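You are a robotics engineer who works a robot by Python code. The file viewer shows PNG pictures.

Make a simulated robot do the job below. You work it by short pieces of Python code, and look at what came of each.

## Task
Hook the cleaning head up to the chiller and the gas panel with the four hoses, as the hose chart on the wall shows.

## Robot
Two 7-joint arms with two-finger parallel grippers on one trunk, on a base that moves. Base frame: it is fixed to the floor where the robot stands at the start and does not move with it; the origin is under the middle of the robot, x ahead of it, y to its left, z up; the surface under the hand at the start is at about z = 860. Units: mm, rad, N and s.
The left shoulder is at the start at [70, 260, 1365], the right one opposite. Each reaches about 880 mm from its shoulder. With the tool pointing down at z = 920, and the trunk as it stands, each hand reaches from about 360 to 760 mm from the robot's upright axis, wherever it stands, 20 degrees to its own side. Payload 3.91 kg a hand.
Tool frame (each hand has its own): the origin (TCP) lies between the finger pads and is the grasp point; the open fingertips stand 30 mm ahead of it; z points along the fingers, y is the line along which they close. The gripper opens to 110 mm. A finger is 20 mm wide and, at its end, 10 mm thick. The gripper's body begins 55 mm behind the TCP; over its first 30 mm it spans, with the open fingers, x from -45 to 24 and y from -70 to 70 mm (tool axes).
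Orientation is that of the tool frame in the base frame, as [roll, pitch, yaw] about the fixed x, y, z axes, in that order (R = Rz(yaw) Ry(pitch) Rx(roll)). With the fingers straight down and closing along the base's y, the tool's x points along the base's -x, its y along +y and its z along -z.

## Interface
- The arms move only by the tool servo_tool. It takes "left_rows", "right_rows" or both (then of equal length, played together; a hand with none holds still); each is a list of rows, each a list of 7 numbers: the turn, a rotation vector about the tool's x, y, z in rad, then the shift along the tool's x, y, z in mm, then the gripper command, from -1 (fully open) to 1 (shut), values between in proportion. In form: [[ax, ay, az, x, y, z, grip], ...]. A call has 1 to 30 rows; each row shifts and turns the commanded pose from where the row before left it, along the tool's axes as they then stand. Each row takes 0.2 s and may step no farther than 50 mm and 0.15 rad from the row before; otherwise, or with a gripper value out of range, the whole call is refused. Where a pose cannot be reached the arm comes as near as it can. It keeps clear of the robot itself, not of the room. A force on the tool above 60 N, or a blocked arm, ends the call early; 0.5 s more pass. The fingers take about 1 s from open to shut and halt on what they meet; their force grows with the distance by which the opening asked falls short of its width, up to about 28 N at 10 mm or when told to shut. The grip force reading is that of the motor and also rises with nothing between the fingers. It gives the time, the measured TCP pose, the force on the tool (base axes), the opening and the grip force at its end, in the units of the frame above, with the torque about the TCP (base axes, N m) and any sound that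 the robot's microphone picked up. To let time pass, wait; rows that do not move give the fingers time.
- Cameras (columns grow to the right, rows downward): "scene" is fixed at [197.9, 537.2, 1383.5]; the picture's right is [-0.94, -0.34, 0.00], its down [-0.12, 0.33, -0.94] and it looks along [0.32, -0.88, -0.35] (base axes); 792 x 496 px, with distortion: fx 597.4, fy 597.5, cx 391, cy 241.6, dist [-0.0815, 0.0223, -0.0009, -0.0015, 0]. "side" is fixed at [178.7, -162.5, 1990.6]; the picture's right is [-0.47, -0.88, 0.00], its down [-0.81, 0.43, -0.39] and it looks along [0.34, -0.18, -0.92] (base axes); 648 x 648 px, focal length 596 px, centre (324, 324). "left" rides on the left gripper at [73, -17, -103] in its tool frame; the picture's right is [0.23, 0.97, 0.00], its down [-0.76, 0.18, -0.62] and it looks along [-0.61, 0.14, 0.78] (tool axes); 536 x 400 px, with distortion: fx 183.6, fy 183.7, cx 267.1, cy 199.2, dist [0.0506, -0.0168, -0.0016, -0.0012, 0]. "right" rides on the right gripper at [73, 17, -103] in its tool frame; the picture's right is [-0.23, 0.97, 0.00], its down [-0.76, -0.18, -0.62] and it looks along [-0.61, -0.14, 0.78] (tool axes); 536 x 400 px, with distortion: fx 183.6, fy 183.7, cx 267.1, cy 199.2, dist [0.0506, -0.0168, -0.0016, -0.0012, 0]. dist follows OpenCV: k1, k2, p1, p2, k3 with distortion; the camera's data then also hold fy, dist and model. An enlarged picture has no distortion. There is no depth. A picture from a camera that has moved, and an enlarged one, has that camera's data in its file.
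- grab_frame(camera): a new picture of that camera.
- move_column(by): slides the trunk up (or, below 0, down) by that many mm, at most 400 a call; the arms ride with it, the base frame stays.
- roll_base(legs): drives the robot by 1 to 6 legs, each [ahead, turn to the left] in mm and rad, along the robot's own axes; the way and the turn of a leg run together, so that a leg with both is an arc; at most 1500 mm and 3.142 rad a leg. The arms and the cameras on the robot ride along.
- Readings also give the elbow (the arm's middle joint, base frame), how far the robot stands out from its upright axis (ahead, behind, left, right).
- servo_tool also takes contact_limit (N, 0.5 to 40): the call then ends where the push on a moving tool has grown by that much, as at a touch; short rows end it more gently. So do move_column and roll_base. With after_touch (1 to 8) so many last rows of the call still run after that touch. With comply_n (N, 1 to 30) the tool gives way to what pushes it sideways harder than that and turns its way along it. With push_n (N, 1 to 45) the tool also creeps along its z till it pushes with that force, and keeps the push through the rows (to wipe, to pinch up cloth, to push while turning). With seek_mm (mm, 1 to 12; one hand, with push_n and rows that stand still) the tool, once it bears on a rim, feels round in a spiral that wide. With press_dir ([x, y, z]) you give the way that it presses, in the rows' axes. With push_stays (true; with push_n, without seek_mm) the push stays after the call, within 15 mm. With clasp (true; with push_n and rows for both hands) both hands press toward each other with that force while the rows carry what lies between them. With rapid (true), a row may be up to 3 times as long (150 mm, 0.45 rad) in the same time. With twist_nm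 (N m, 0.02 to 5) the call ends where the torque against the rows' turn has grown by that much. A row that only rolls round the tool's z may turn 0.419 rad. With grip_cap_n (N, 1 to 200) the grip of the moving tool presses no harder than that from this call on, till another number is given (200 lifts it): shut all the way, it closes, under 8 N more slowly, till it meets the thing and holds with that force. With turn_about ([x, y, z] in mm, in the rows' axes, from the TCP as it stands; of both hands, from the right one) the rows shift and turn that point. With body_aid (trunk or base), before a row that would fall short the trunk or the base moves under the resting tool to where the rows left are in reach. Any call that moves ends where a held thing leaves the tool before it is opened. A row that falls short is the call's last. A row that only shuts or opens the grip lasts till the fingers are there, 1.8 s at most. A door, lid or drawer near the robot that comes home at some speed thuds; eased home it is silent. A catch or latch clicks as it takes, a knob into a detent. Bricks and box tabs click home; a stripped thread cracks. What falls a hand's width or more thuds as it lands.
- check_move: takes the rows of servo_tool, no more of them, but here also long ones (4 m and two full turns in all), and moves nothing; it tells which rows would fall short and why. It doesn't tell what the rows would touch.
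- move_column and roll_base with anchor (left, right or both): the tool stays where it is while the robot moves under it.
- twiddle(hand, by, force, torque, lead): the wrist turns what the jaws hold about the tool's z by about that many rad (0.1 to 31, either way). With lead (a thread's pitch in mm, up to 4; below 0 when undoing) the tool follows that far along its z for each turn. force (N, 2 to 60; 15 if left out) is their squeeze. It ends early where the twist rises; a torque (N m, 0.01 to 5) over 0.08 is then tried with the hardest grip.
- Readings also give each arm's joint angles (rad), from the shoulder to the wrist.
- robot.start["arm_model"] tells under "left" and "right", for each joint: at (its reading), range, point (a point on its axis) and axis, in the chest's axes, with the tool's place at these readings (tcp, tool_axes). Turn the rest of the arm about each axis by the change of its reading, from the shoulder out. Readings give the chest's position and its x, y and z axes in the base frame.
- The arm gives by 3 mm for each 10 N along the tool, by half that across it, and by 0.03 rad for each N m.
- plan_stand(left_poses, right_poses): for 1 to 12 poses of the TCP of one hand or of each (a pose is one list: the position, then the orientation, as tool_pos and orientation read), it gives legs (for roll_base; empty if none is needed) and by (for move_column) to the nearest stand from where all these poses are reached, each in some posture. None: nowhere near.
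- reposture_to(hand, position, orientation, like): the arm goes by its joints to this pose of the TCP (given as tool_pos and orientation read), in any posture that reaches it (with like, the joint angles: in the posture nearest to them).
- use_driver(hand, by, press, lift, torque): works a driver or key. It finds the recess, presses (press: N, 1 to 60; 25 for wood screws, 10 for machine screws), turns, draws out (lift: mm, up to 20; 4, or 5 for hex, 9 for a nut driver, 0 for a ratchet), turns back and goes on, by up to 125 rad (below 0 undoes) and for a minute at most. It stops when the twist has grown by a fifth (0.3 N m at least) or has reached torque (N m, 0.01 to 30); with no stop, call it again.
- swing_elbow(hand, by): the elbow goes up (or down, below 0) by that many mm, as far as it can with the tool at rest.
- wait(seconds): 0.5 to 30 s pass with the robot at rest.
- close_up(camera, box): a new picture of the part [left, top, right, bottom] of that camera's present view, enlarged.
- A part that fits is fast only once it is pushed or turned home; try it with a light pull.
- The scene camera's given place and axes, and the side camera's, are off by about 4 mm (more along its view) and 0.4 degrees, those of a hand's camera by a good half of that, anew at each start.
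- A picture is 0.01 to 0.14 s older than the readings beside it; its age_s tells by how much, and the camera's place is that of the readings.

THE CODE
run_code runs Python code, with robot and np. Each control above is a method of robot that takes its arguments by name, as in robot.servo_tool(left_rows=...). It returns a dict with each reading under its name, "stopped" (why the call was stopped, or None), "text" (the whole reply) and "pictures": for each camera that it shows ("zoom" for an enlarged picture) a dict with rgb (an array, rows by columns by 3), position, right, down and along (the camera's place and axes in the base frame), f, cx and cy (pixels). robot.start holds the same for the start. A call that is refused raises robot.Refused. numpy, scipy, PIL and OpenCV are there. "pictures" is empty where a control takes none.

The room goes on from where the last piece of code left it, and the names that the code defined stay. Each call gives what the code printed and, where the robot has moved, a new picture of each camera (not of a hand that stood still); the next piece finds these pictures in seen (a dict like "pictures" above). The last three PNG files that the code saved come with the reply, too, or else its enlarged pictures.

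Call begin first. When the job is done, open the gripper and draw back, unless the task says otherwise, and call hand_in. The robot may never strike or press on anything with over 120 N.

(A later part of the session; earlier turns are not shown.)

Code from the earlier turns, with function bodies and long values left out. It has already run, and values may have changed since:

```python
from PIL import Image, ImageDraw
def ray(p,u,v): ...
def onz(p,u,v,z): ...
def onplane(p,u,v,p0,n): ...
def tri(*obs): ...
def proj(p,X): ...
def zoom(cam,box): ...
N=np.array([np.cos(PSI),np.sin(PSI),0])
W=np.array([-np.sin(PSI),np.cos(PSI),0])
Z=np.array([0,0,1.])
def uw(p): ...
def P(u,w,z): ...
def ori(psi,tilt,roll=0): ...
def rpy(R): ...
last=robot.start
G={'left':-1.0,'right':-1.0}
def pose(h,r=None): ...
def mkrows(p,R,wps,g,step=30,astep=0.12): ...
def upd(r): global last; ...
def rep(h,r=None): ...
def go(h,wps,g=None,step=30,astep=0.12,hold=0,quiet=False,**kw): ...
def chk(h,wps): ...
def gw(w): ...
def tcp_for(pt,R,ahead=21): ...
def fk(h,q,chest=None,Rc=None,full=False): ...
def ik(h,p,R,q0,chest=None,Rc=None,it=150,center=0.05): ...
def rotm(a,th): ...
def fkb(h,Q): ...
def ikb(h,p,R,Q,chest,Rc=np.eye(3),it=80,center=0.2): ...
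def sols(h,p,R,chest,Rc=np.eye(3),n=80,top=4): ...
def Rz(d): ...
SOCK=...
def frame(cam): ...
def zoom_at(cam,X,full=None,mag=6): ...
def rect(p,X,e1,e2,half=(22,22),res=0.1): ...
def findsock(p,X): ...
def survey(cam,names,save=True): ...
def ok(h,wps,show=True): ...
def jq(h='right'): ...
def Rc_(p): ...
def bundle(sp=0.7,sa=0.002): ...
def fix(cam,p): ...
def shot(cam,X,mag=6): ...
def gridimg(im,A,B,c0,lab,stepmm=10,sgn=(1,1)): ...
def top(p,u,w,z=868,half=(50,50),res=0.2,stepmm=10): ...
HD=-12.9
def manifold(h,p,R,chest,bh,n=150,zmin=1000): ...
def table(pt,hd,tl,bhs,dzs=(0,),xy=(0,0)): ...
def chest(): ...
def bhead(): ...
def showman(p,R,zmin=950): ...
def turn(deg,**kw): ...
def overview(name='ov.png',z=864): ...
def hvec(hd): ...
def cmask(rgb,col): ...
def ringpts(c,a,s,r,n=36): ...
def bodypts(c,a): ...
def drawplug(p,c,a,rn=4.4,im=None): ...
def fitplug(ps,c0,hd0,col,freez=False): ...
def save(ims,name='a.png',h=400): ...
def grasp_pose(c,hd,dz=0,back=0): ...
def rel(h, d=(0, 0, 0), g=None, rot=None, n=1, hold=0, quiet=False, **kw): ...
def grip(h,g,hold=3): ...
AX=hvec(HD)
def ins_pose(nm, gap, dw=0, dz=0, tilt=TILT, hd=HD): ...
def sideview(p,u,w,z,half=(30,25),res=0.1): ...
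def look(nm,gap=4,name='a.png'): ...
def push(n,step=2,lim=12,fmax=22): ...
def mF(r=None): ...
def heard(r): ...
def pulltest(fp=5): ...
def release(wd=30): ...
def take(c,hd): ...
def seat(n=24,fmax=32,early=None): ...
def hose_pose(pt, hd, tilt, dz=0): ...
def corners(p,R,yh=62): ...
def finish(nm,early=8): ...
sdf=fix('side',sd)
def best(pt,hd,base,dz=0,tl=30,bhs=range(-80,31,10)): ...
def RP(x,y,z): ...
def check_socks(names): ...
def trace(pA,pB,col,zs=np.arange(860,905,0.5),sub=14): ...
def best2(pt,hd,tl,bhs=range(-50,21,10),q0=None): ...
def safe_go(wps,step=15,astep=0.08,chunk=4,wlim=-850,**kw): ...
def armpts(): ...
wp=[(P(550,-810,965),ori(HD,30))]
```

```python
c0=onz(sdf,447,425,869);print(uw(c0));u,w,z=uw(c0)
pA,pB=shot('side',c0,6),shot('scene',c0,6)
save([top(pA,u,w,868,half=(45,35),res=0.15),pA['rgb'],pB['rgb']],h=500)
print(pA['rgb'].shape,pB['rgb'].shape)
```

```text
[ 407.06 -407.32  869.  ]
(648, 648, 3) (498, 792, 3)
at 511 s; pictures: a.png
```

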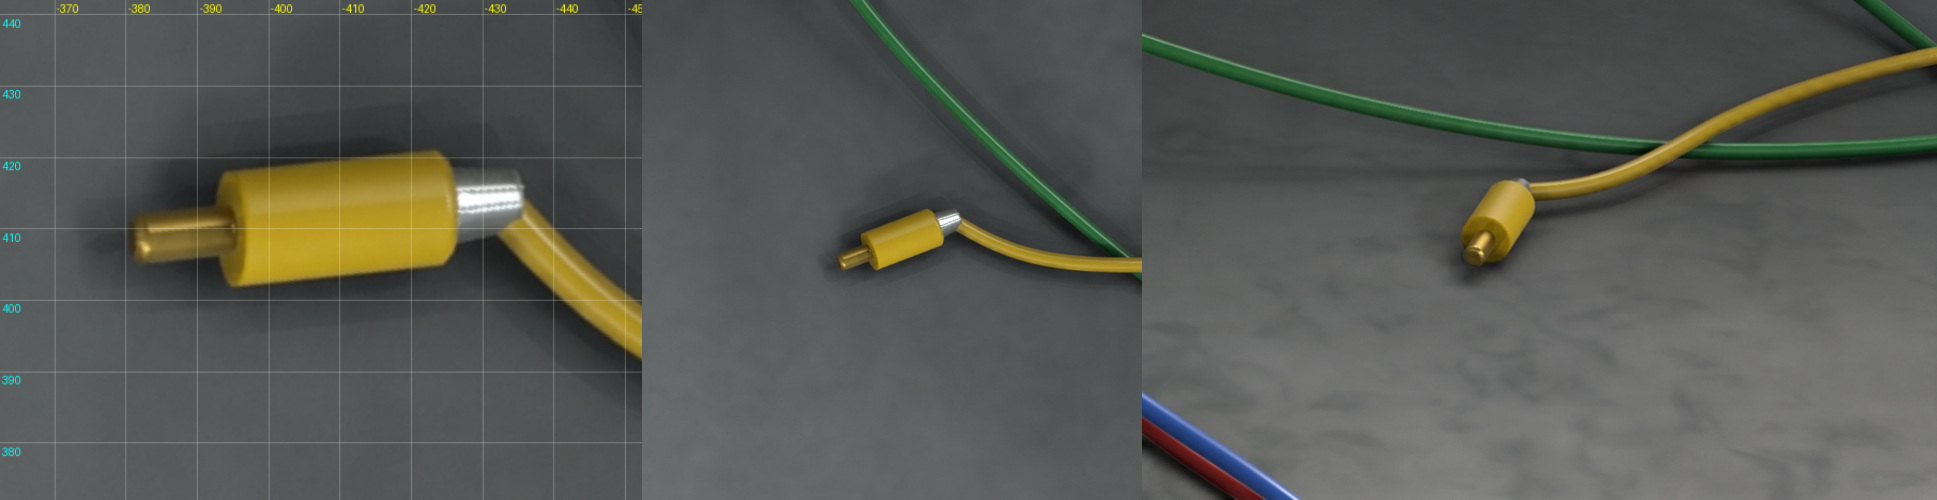

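```python
c=P(411.4,-409.5,868);hd=78
safe_go([(P(530,-700,1000),ori(-10,32)),(P(490,-560,985),ori(0,35))],step=15);armpts()
wp=[(P(440,-470,965),ori(40,35)),grasp_pose(c,hd,45,15),grasp_pose(c,hd,28,10)]
good=ok('right',wp+[grasp_pose(c,hd)])
if good:
    G['right']=gw(32);safe_go(wp,step=12,astep=0.07);armpts()
    save([drawplug(shot('right',c,4),c,hvec(84),3.4)])
```

```text
right t 519.3 pos [ 349.1 -656.1  982.4] uw [ 489.7  -559.05  982.4 ] hd 0.1 tilt 34.8 F(uwz) [ 0.57 -1.1  -0.9 ] w 29.5 gf 0.0 stop: None {}
  q [0.314, -0.18, 0.387, 1.902, 0.454, -1.599, -0.976] elbow [ 134.43 -456.67 1019.  ] chest [-161.4, -247.4, 1365.9]
  elbow [ 133. -457. 1019.] j5 [ 335. -529. 1113.] j6 [ 383. -583. 1140.]
right hand would fall short: row 7, 8, 9, 10, 11, 12 (row 7: the arm would meet the robot's body; short by 4.0 mm and 0.052 rad; another posture of the arm reaches the last pose; with body_aid the robot looks for a place from which the rows are in reach)
at 519 s; pictures: scene, right, side
```

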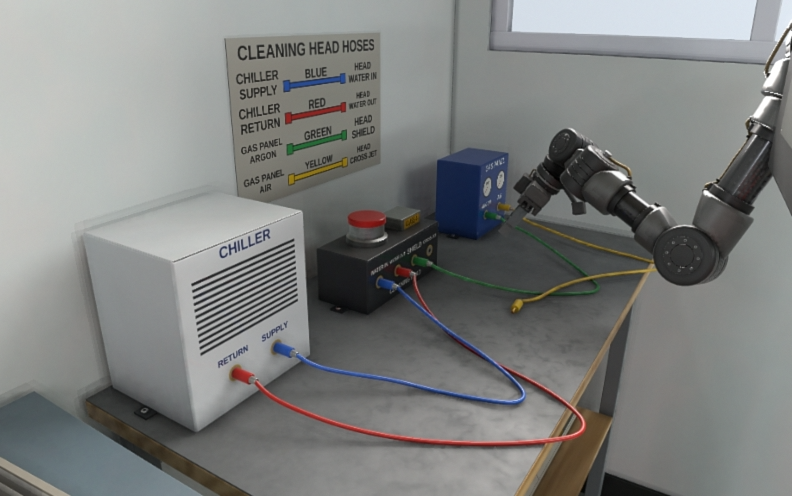

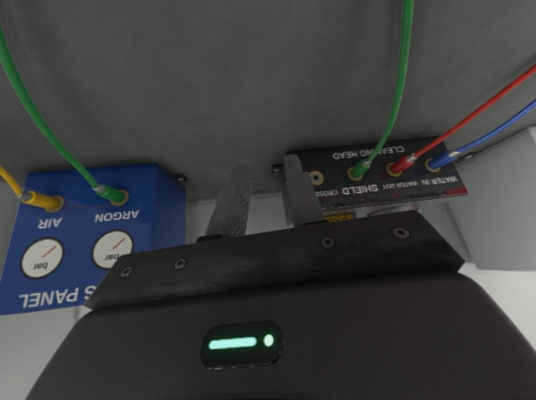

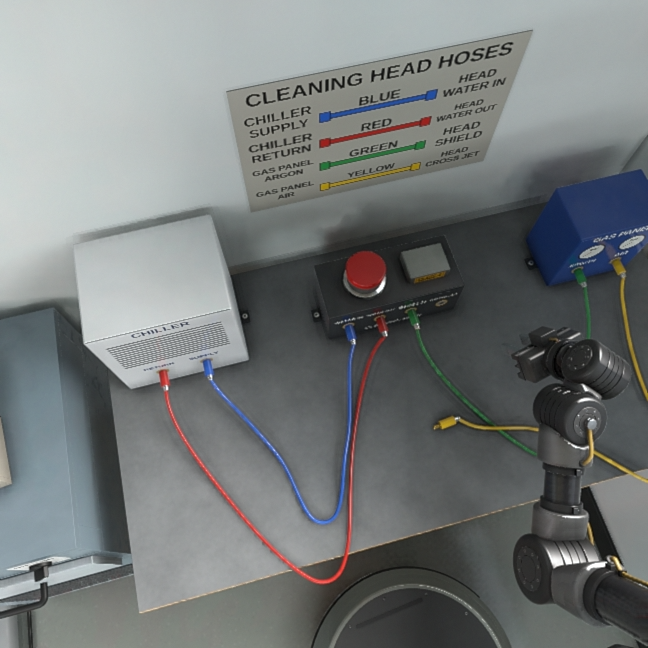

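```python
pt_,R_=P(470,-520,1020),ori(15,38)
Q,err,mg,pts=ikb('right',pt_,R_,np.array([[0.45,0.65,-0.35,1.85,-0.95,-0.85,1.1]]),chest()[0],Rz(bhead()),it=40,center=0.0)
print(Q,err,mg,uw(pts[0,3]))
q0=np.array(last['right_joint angles'])
for s in np.linspace(0,1,9):
    p,R,pp,ax=fk('right',q0+(Q[0]-q0)*s,full=True);print('%.2f'%s,'tip',uw(p+R[:,2]*30).round(),'elbow',uw(pp[3]).round(),'j5',uw(pp[4]).round())
```

```text
[[ 0.47  0.72 -0.32  1.96 -1.37 -0.75  1.59]] [0.] [0.1] [ 180.61 -750.58 1118.75]
0.00 tip [ 505. -555.  959.] elbow [ 133. -457. 1019.] j5 [ 335. -529. 1113.]
0.12 tip [ 548. -578. 1008.] elbow [ 146. -495. 1018.] j5 [ 346. -545. 1131.]
0.25 tip [ 582. -580. 1058.] elbow [ 158. -534. 1022.] j5 [ 354. -559. 1148.]
0.38 tip [ 604. -561. 1098.] elbow [ 167. -573. 1030.] j5 [ 360. -571. 1163.]
0.50 tip [ 611. -531. 1118.] elbow [ 175. -611. 1041.] j5 [ 364. -584. 1177.]
0.62 tip [ 602. -500. 1114.] elbow [ 180. -648. 1056.] j5 [ 366. -596. 1189.]
0.75 tip [ 578. -480. 1088.] elbow [ 183. -684. 1074.] j5 [ 366. -609. 1199.]
0.88 tip [ 539. -482. 1045.] elbow [ 183. -718. 1095.] j5 [ 365. -623. 1208.]
1.00 tip [ 486. -511.  997.] elbow [ 181. -751. 1119.] j5 [ 362. -638. 1215.]
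at 519 s; pictures: none, as the robot has not moved
```

```python
rel('right',Z*30-N*15,n=3)
r=upd(robot.reposture_to(hand='right',position=pt_.tolist(),orientation=rpy(R_),like=Q[0].tolist()));print(heard(r));rep('right');jq()
wp=[(P(440,-470,965),ori(40,35)),grasp_pose(c,hd,45,15),grasp_pose(c,hd,28,10)]
good=ok('right',wp+[grasp_pose(c,hd)])
if good:
    G['right']=gw(32);safe_go(wp,step=12,astep=0.07);armpts()
    save([drawplug(shot('right',c,4),c,hvec(84),3.4)])
```

```text
right t 520.4 pos [ 334.8 -654.4 1013.4] uw [ 475.39 -560.66 1013.4 ] hd 0.2 tilt 34.7 F(uwz) [0.28 0.58 0.  ] w 29.5 gf 0.0 stop: None {}
[]
right t 523.6 pos [ 339.5 -613.2 1018.9] uw [ 470.55 -519.47 1018.9 ] hd 14.7 tilt 38.1 F(uwz) [-0.37 -0.19 -0.2 ] w 29.5 gf 0.0 stop: None {}
  q [0.503, 0.775, -0.415, 1.979, -1.293, -0.73, 1.623] elbow [ 183.44 -763.28 1134.6 ] chest [-161.1, -247.4, 1363.7]
right t 530.1 pos [ 300.4 -516.   921.7] uw [ 410.29 -433.77  921.7 ] hd 78.2 tilt 30.1 F(uwz) [ 0.38 -0.32  0.1 ] w 31.7 gf 0.0 stop: None {}
  q [0.792, 0.719, -1.025, 1.613, -1.19, -0.164, 0.682] elbow [ 252.07 -732.7  1162.2 ] chest [-160.4, -247.4, 1363.4]
  elbow [ 248. -731. 1163.] j5 [ 422. -576. 1145.] j6 [ 413. -529. 1084.]
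at 530 s; pictures: scene, right, side, a.png
```

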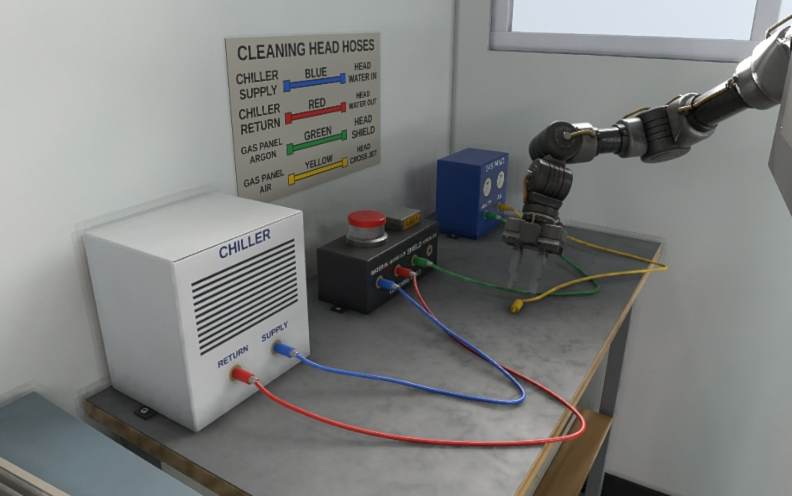

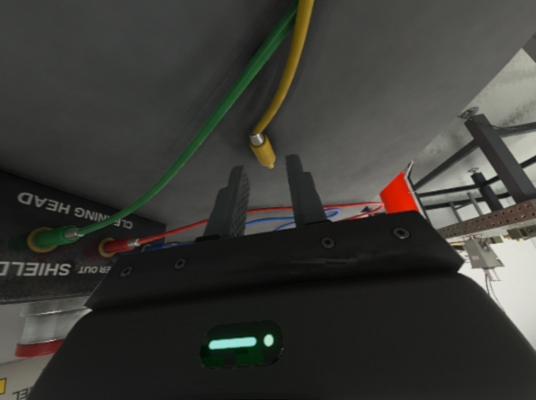

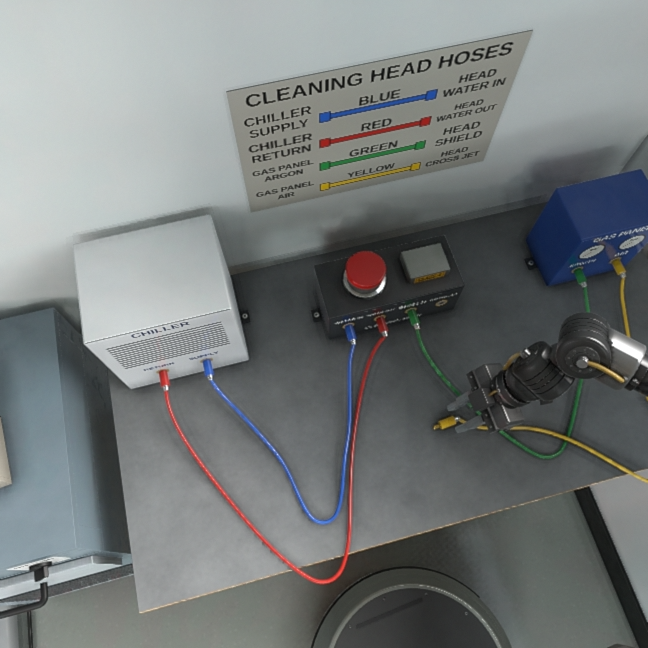

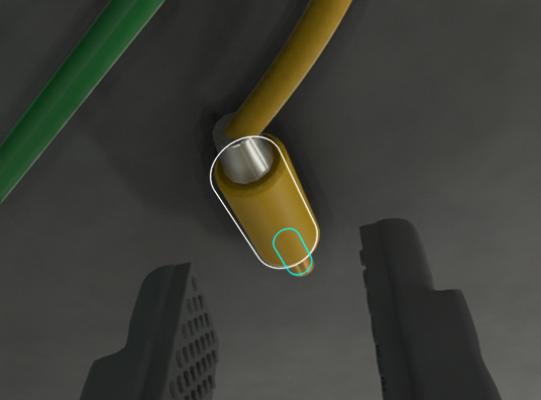

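```python
hd=81
go('right',[grasp_pose(c,hd,15)],step=4,hold=1,contact_limit=4)
if take(c,hd):
    rel('right',Z*60,n=6);jq()
    wp=[(P(460,-455,955),ori(45,30)),(P(520,-468,950),ori(5,30)),ins_pose('cj',26)]
    if ok('right',wp+[ins_pose('cj',-22)]) and safe_go(wp,step=8,astep=0.06,chunk=6):
        rel('right',hold=2,quiet=True);look('cj',24);print(uw(SOCK['cj']))
```

```text
right t 531.5 pos [ 306.2 -506.9  907.4] uw [ 413.86 -423.59  907.4 ] hd 80.9 tilt 29.9 F(uwz) [-0.54 -0.33 -0.7 ] w 31.7 gf 0.0 stop: None {}
touch [ 411.72 -424.09  889.4 ] True
  q [0.777, 0.668, -1.058, 1.506, -1.147, -0.159, 0.559] elbow [ 248.5  -716.59 1150.2 ] chest [-160.5, -247.4, 1363.4]
right t 536.3 pos [ 304.1 -506.8  889.5] uw [ 411.79 -423.97  889.5 ] hd 81.1 tilt 30.1 F(uwz) [0.45 0.72 1.7 ] w 14.5 gf 28.3 stop: None {}
right t 537.9 pos [ 304.9 -506.9  951.6] uw [ 412.6  -423.88  951.6 ] hd 80.9 tilt 30.1 F(uwz) [ 0.33 -0.54  0.7 ] w 14.5 gf 28.3 stop: None {}
  q [0.866, 0.717, -1.047, 1.656, -1.239, -0.134, 0.723] elbow [ 263.25 -729.97 1181.4 ] chest [-160.4, -246.6, 1364.9]
right t 545.9 pos [ 446.3 -582.4  937.8] uw [ 567.5 -465.1  937.8] hd -12.9 tilt 29.9 F(uwz) [-0.65  0.57 -0.1 ] w 14.5 gf 27.9 stop: None {}
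  q [0.831, 0.517, -0.897, 1.396, -1.051, -0.951, 1.899] elbow [ 279.4  -665.28 1149.2 ] chest [-160.2, -246.4, 1364.7]
[ 634.66 -465.35  915.07]
at 547 s; pictures: scene, right, side, a.png
```

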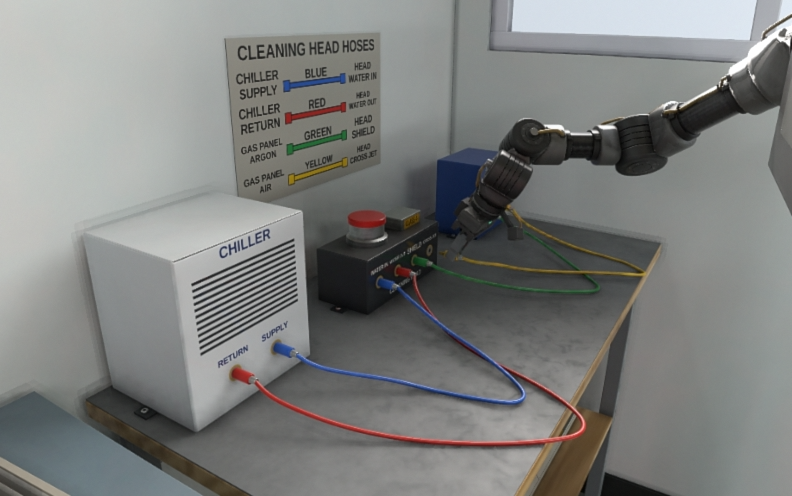

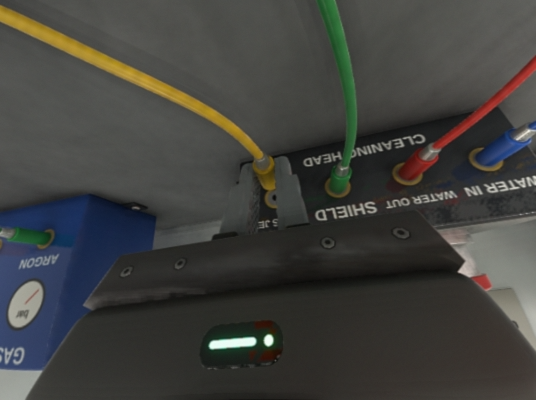

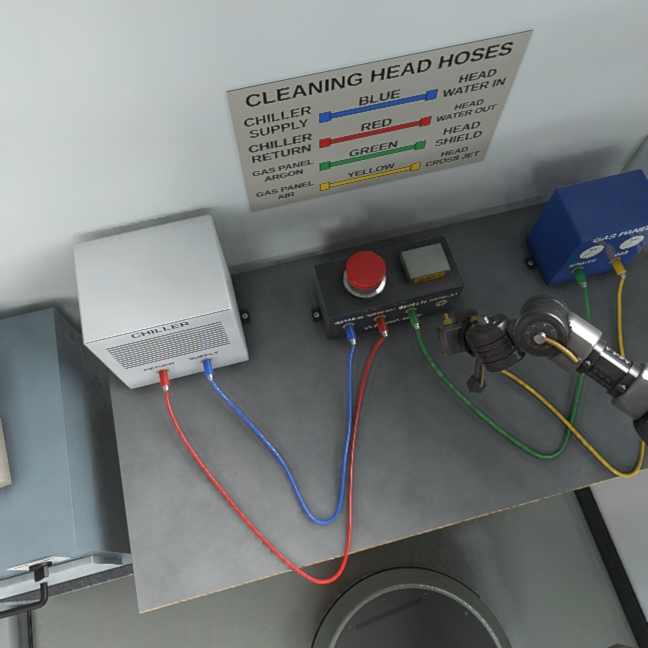

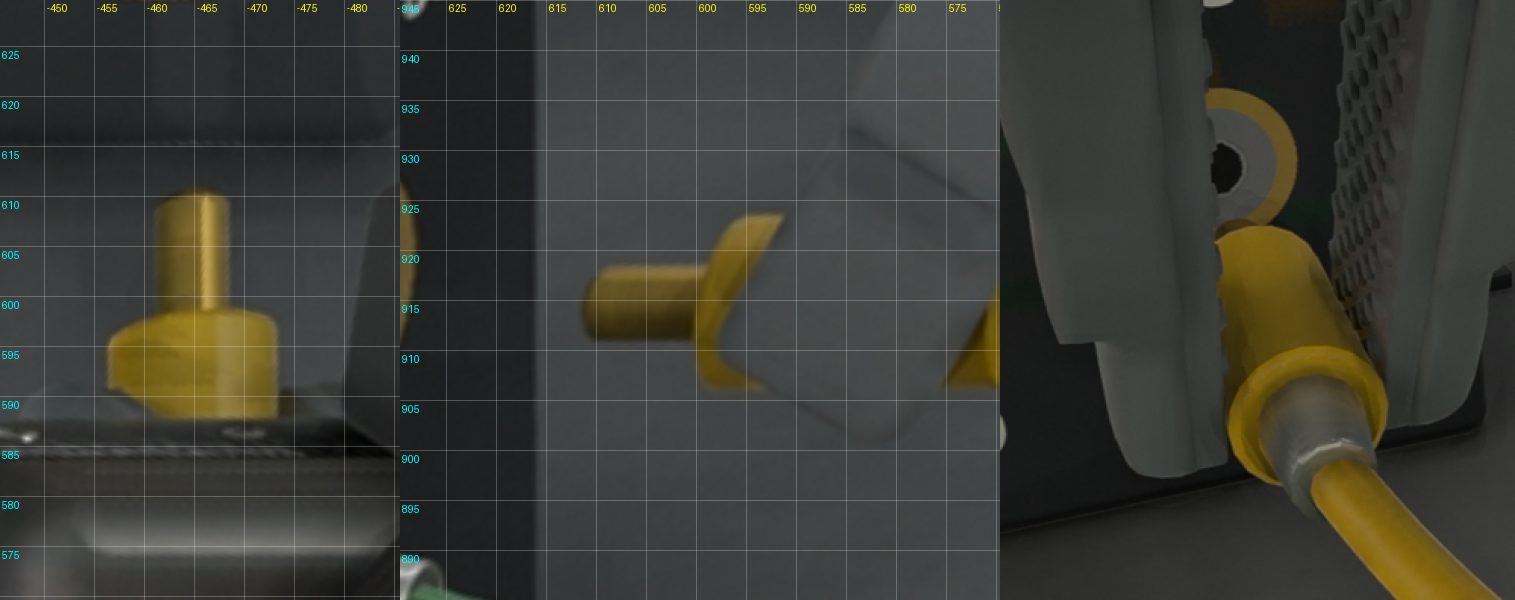

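```python
rel('right',AX*21-W*0.3,n=5,hold=2);look('cj',4);
```

```text
right t 548.2 pos [ 466.6 -587.7  937.1] uw [ 588.47 -465.62  937.1 ] hd -12.8 tilt 30.0 F(uwz) [ 0.46 -0.2  -1.1 ] w 14.5 gf 27.8 stop: None {}
at 548 s; pictures: scene, right, side, a.png
```

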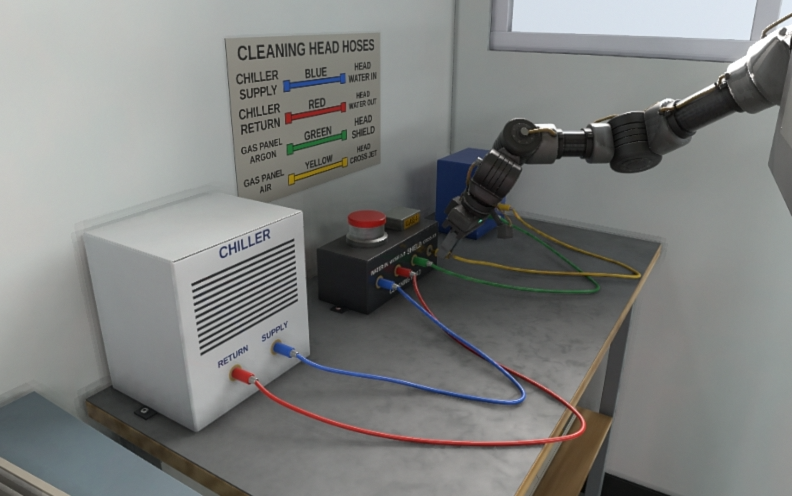

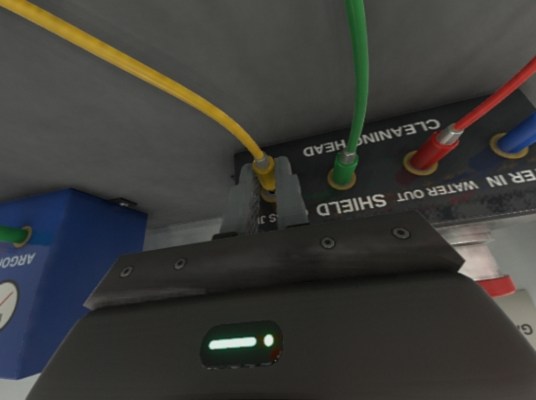

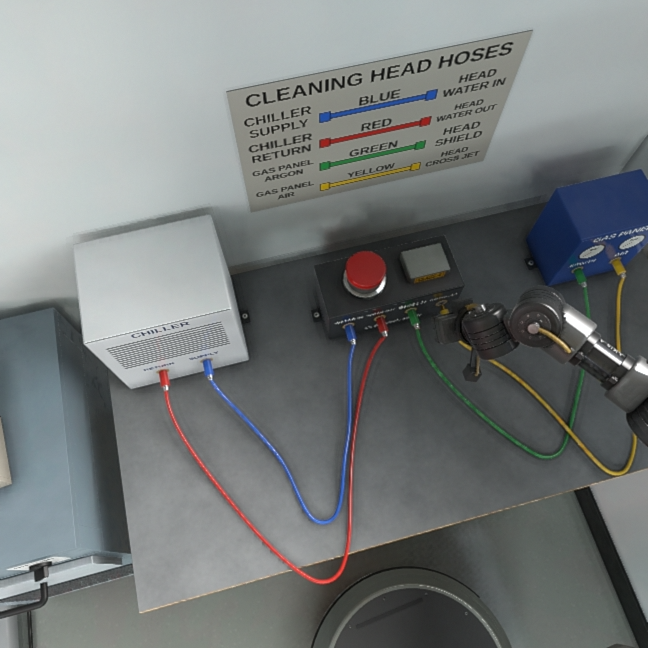

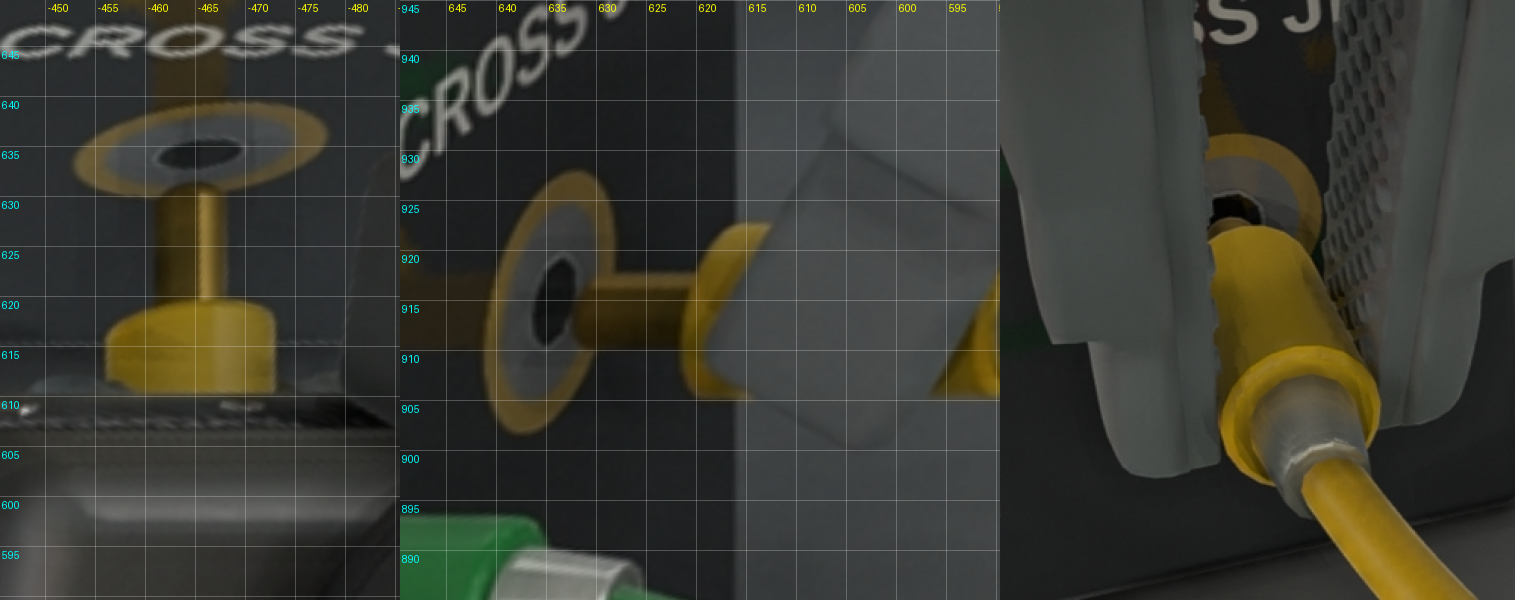

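```python
rel('right',Z*0.7-W*0.6,hold=2);print(finish('cj',7));jq()
```

```text
right t 548.9 pos [ 464.3 -588.5  939.6] uw [ 586.42 -466.93  939.6 ] hd -12.8 tilt 30.0 F(uwz) [-0.34  1.46 -0.9 ] w 14.5 gf 28.1 stop: None {}
 4.9 [ 591.32 -466.39  939.2 ] F [-0.25 -0.38 -0.15] w 14.6 []
 5.9 [ 592.36 -465.53  939.1 ] F [-0.05  0.03 -0.48] w 14.6 []
 7.4 [ 593.79 -466.84  939.5 ] F [-0.81 -0.16 -1.33] w 14.6 []
 8.9 [ 595.3  -466.69  938.7 ] F [-2.92  0.67 -2.43] w 14.6 []
 8.7 [ 595.13 -466.84  938.4 ] F [-5.15  1.14 -2.17] w 14.6 []
 13.7 [ 600.08 -467.83  938.5 ] F [-4.45  0.73 -2.59] w 14.6 []
 12.8 [ 599.26 -466.07  938.5 ] F [-7.58  0.79 -2.25] w 14.6 []
 13.3 [ 599.75 -465.96  938.4 ] F [-10.3    0.01  -0.4 ] w 14.6 []
 15.1 [ 601.55 -465.33  939.1 ] F [-13.01  -0.22  -0.09] w 14.6 []
 15.6 [ 601.96 -465.34  939.3 ] F [-14.79  -0.87  -1.16] w 14.6 []
 19.9 [ 606.31 -466.78  938.7 ] F [-11.9   -0.4   -0.23] w 14.6 ['heard: snap']
 pull [ 606.31 -466.78  938.7 ] [-6.25  0.05 -2.03] []
 pull [ 606.31 -466.78  938.6 ] [-3.58  0.37 -2.76] []
 pull [ 606.21 -466.8   938.5 ] [-1.8  -0.31 -2.93] []
 pull [ 606.19 -466.71  938.5 ] [ 2.46 -0.11 -2.51] []
 pull [ 606.21 -466.8   938.5 ] [ 4.28  0.26 -2.15] []
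 pull [ 606.11 -466.83  938.4 ] [ 6.17  1.14 -2.7 ] []
 rest [ 2.28  1.24 -2.36]
right t 569.8 pos [ 481.7 -592.1  940.1] uw [ 604.18 -466.46  940.1 ] hd -12.7 tilt 29.7 F(uwz) [ 0.17 -0.27  0.6 ] w 29.6 gf 0.1 stop: None {}
right t 571.1 pos [ 458.3 -586.9  984.6] uw [ 580.21 -466.74  984.6 ] hd -12.7 tilt 29.7 F(uwz) [ 0.24 -0.15  0.  ] w 29.6 gf 0.1 stop: None {}
right t 572.1 pos [ 439.1 -582.5 1003.7] uw [ 560.51 -466.84 1003.7 ] hd -12.7 tilt 29.7 F(uwz) [ 0.18 -0.78  0.5 ] w 29.6 gf 0.0 stop: None {}
True
  q [0.942, 0.529, -0.871, 1.51, -1.395, -0.934, 2.21] elbow [ 300.43 -666.51 1184.9 ] chest [-161.9, -247.4, 1364.8]
at 572 s; pictures: scene, right, side, b.png
```

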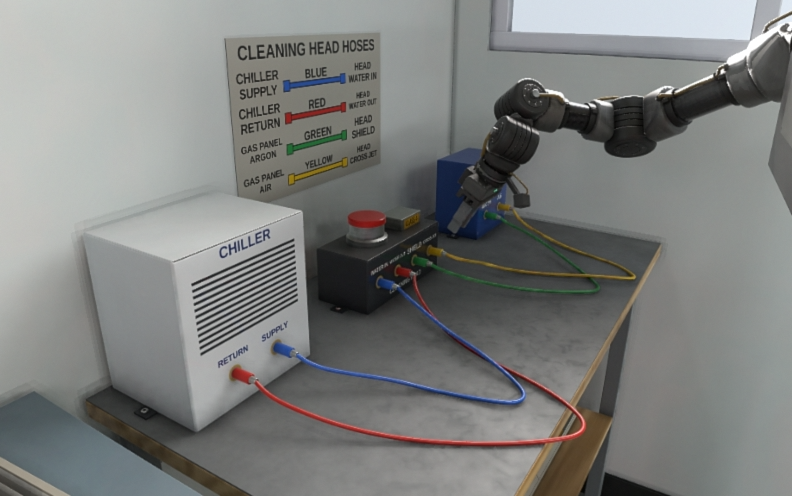

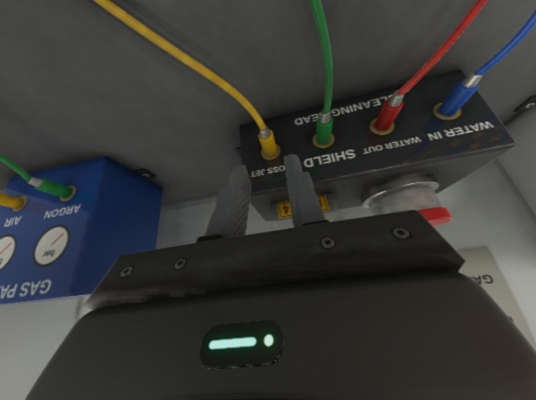

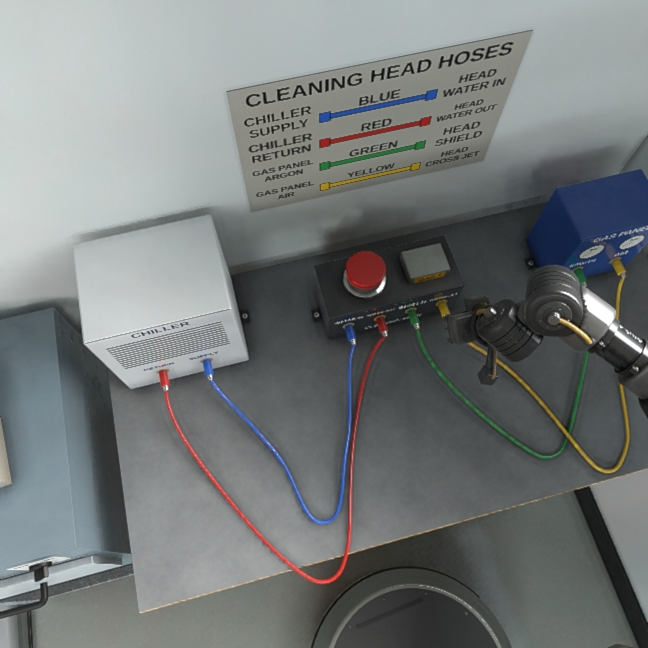

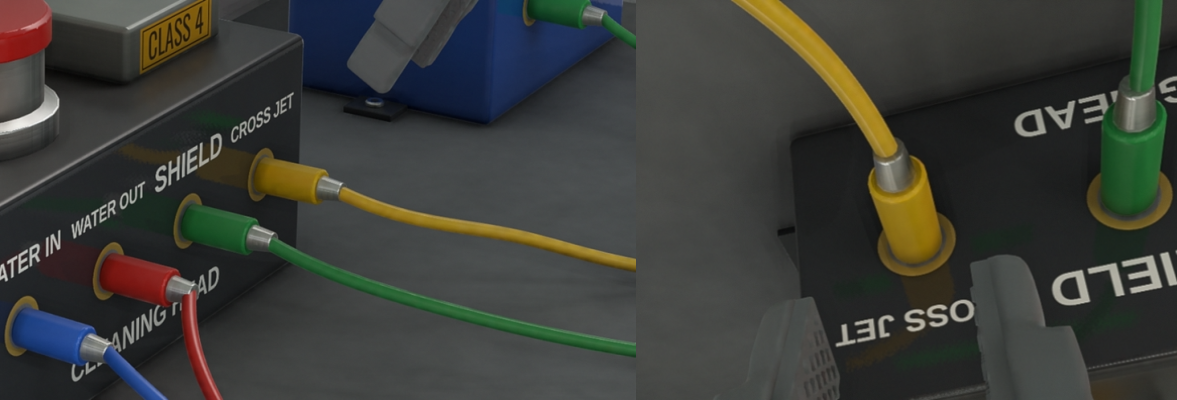

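```python
G['right']=-1.0
wp=[(P(500,-480,1050),ori(0,45)),(P(430,-480,1110),ori(5,60))]
if ok('right',wp): safe_go(wp,step=15)
r=upd(robot.wait(seconds=5));print(heard(r));rep('right');rep('left');jq()
rows=[]
for nm in SOCK:
    u,w,z=uw(SOCK[nm]);X=P(u-18,w,z)
    rows.append(np.vstack([sideview(shot('scene',X,6),u-18,w,z,half=(36,22),res=0.2),top(shot('side',X,6),u-18,w,z,half=(36,32),res=0.2)]))
Image.fromarray(np.vstack([np.hstack(rows[:4]),np.hstack(rows[4:])])).save('a.png');print(list(SOCK))
overview()
```

```text
right t 576.8 pos [ 309.1 -565.4 1110.9] uw [ 430.04 -479.88 1110.9 ] hd 4.9 tilt 59.9 F(uwz) [ 0.11  0.85 -0.5 ] w 110.0 gf 0.0 stop: None {}
  q [0.581, 0.977, -0.813, 2.391, -0.62, -1.112, 1.669] elbow [ 174.75 -812.05 1183.8 ] chest [-161.1, -247.0, 1364.6]
[]
right t 581.8 pos [ 309.  -563.7 1111. ] uw [ 429.56 -478.25 1111.  ] hd 4.9 tilt 59.9 F(uwz) [-0.29  0.34  0.4 ] w 110.0 gf 0.0 stop: None {}
left t 581.8 pos [-125.2  443.8 1202.5] uw [-223.23  403.48 1202.5 ] hd 80.9 tilt 0.2 F(uwz) [-0.9  -0.11 -0.1 ] w 109.9 gf 0.0 stop: None {}
  q [0.579, 0.977, -0.813, 2.391, -0.62, -1.112, 1.667] elbow [ 173.22 -810.36 1188.2 ] chest [-160.1, -246.4, 1364.2]
['ret', 'sup', 'in', 'out', 'sh', 'cj', 'ar', 'air']
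at 582 s; pictures: scene, right, side, a.png, ov.png
```

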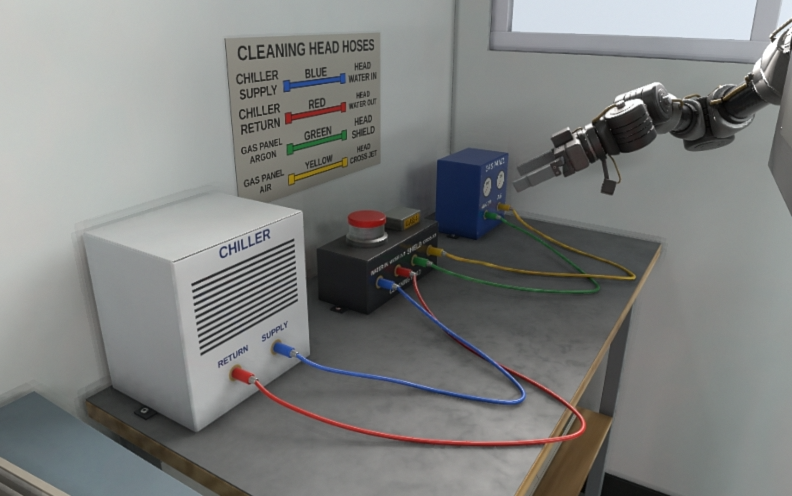

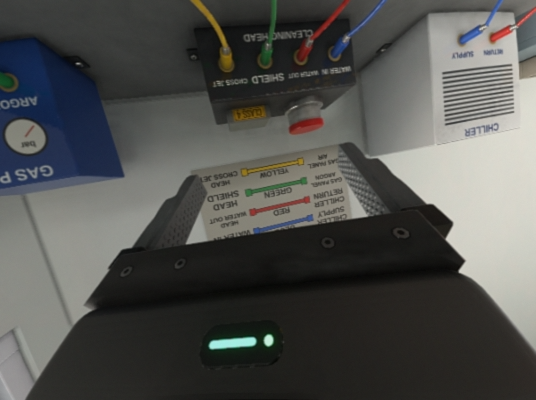

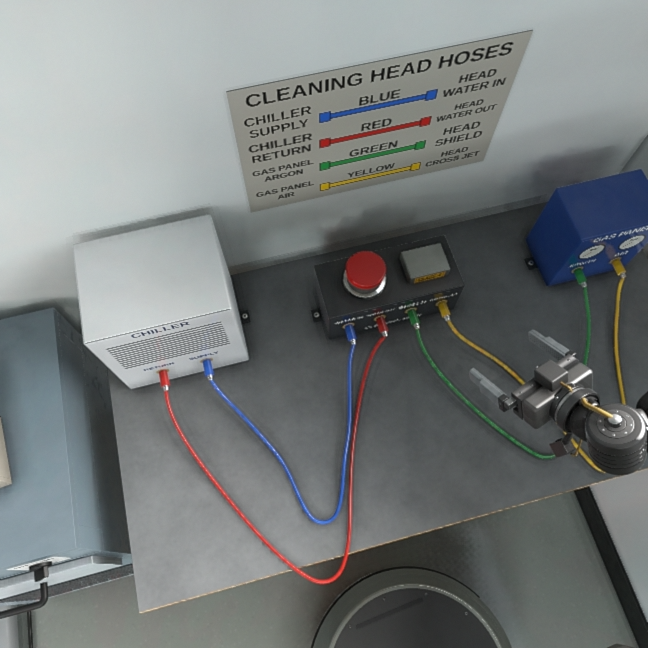

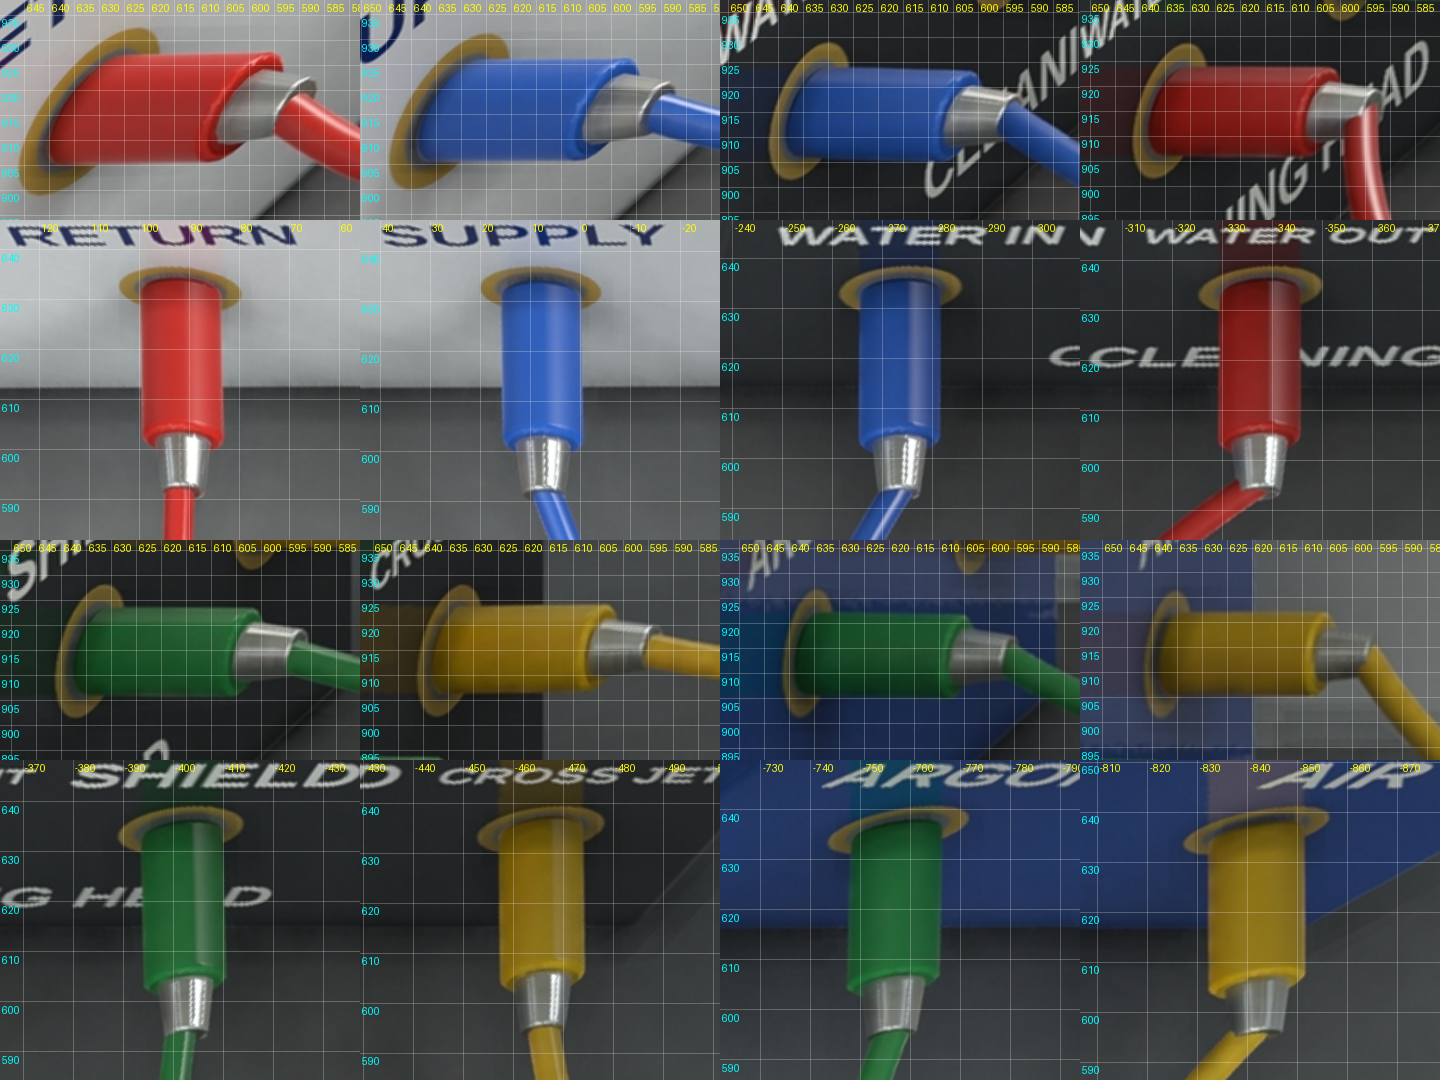

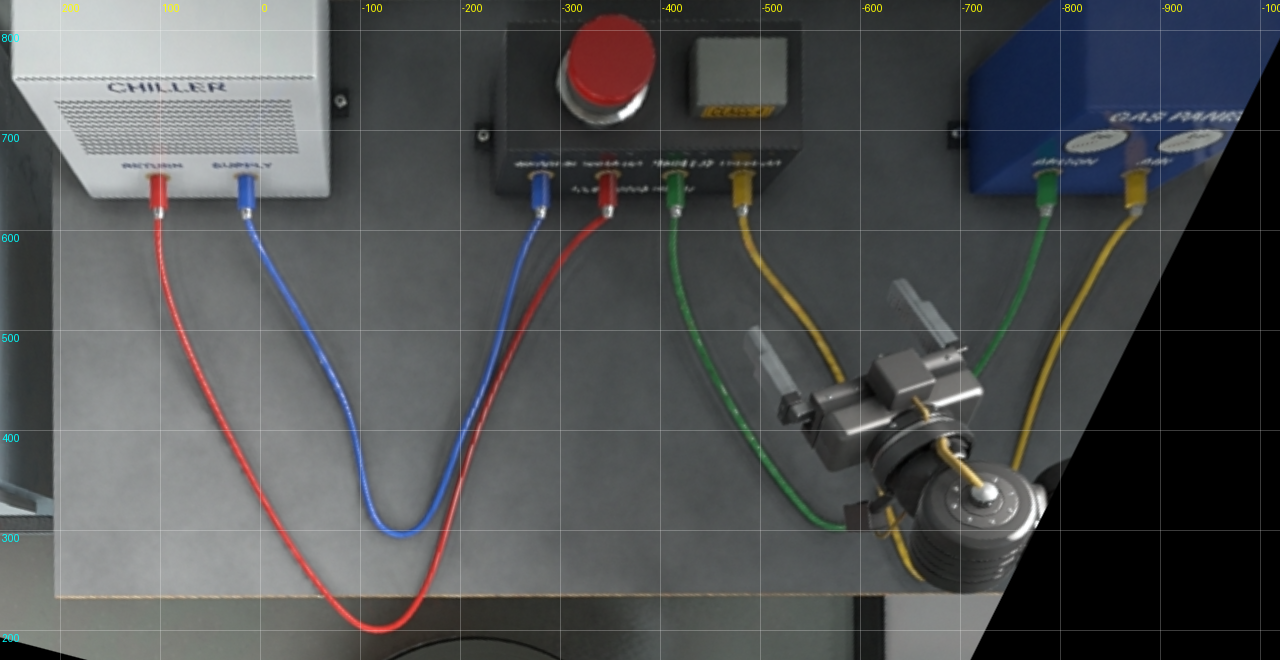

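Request:
hand_in()

```text
Handed in.
```

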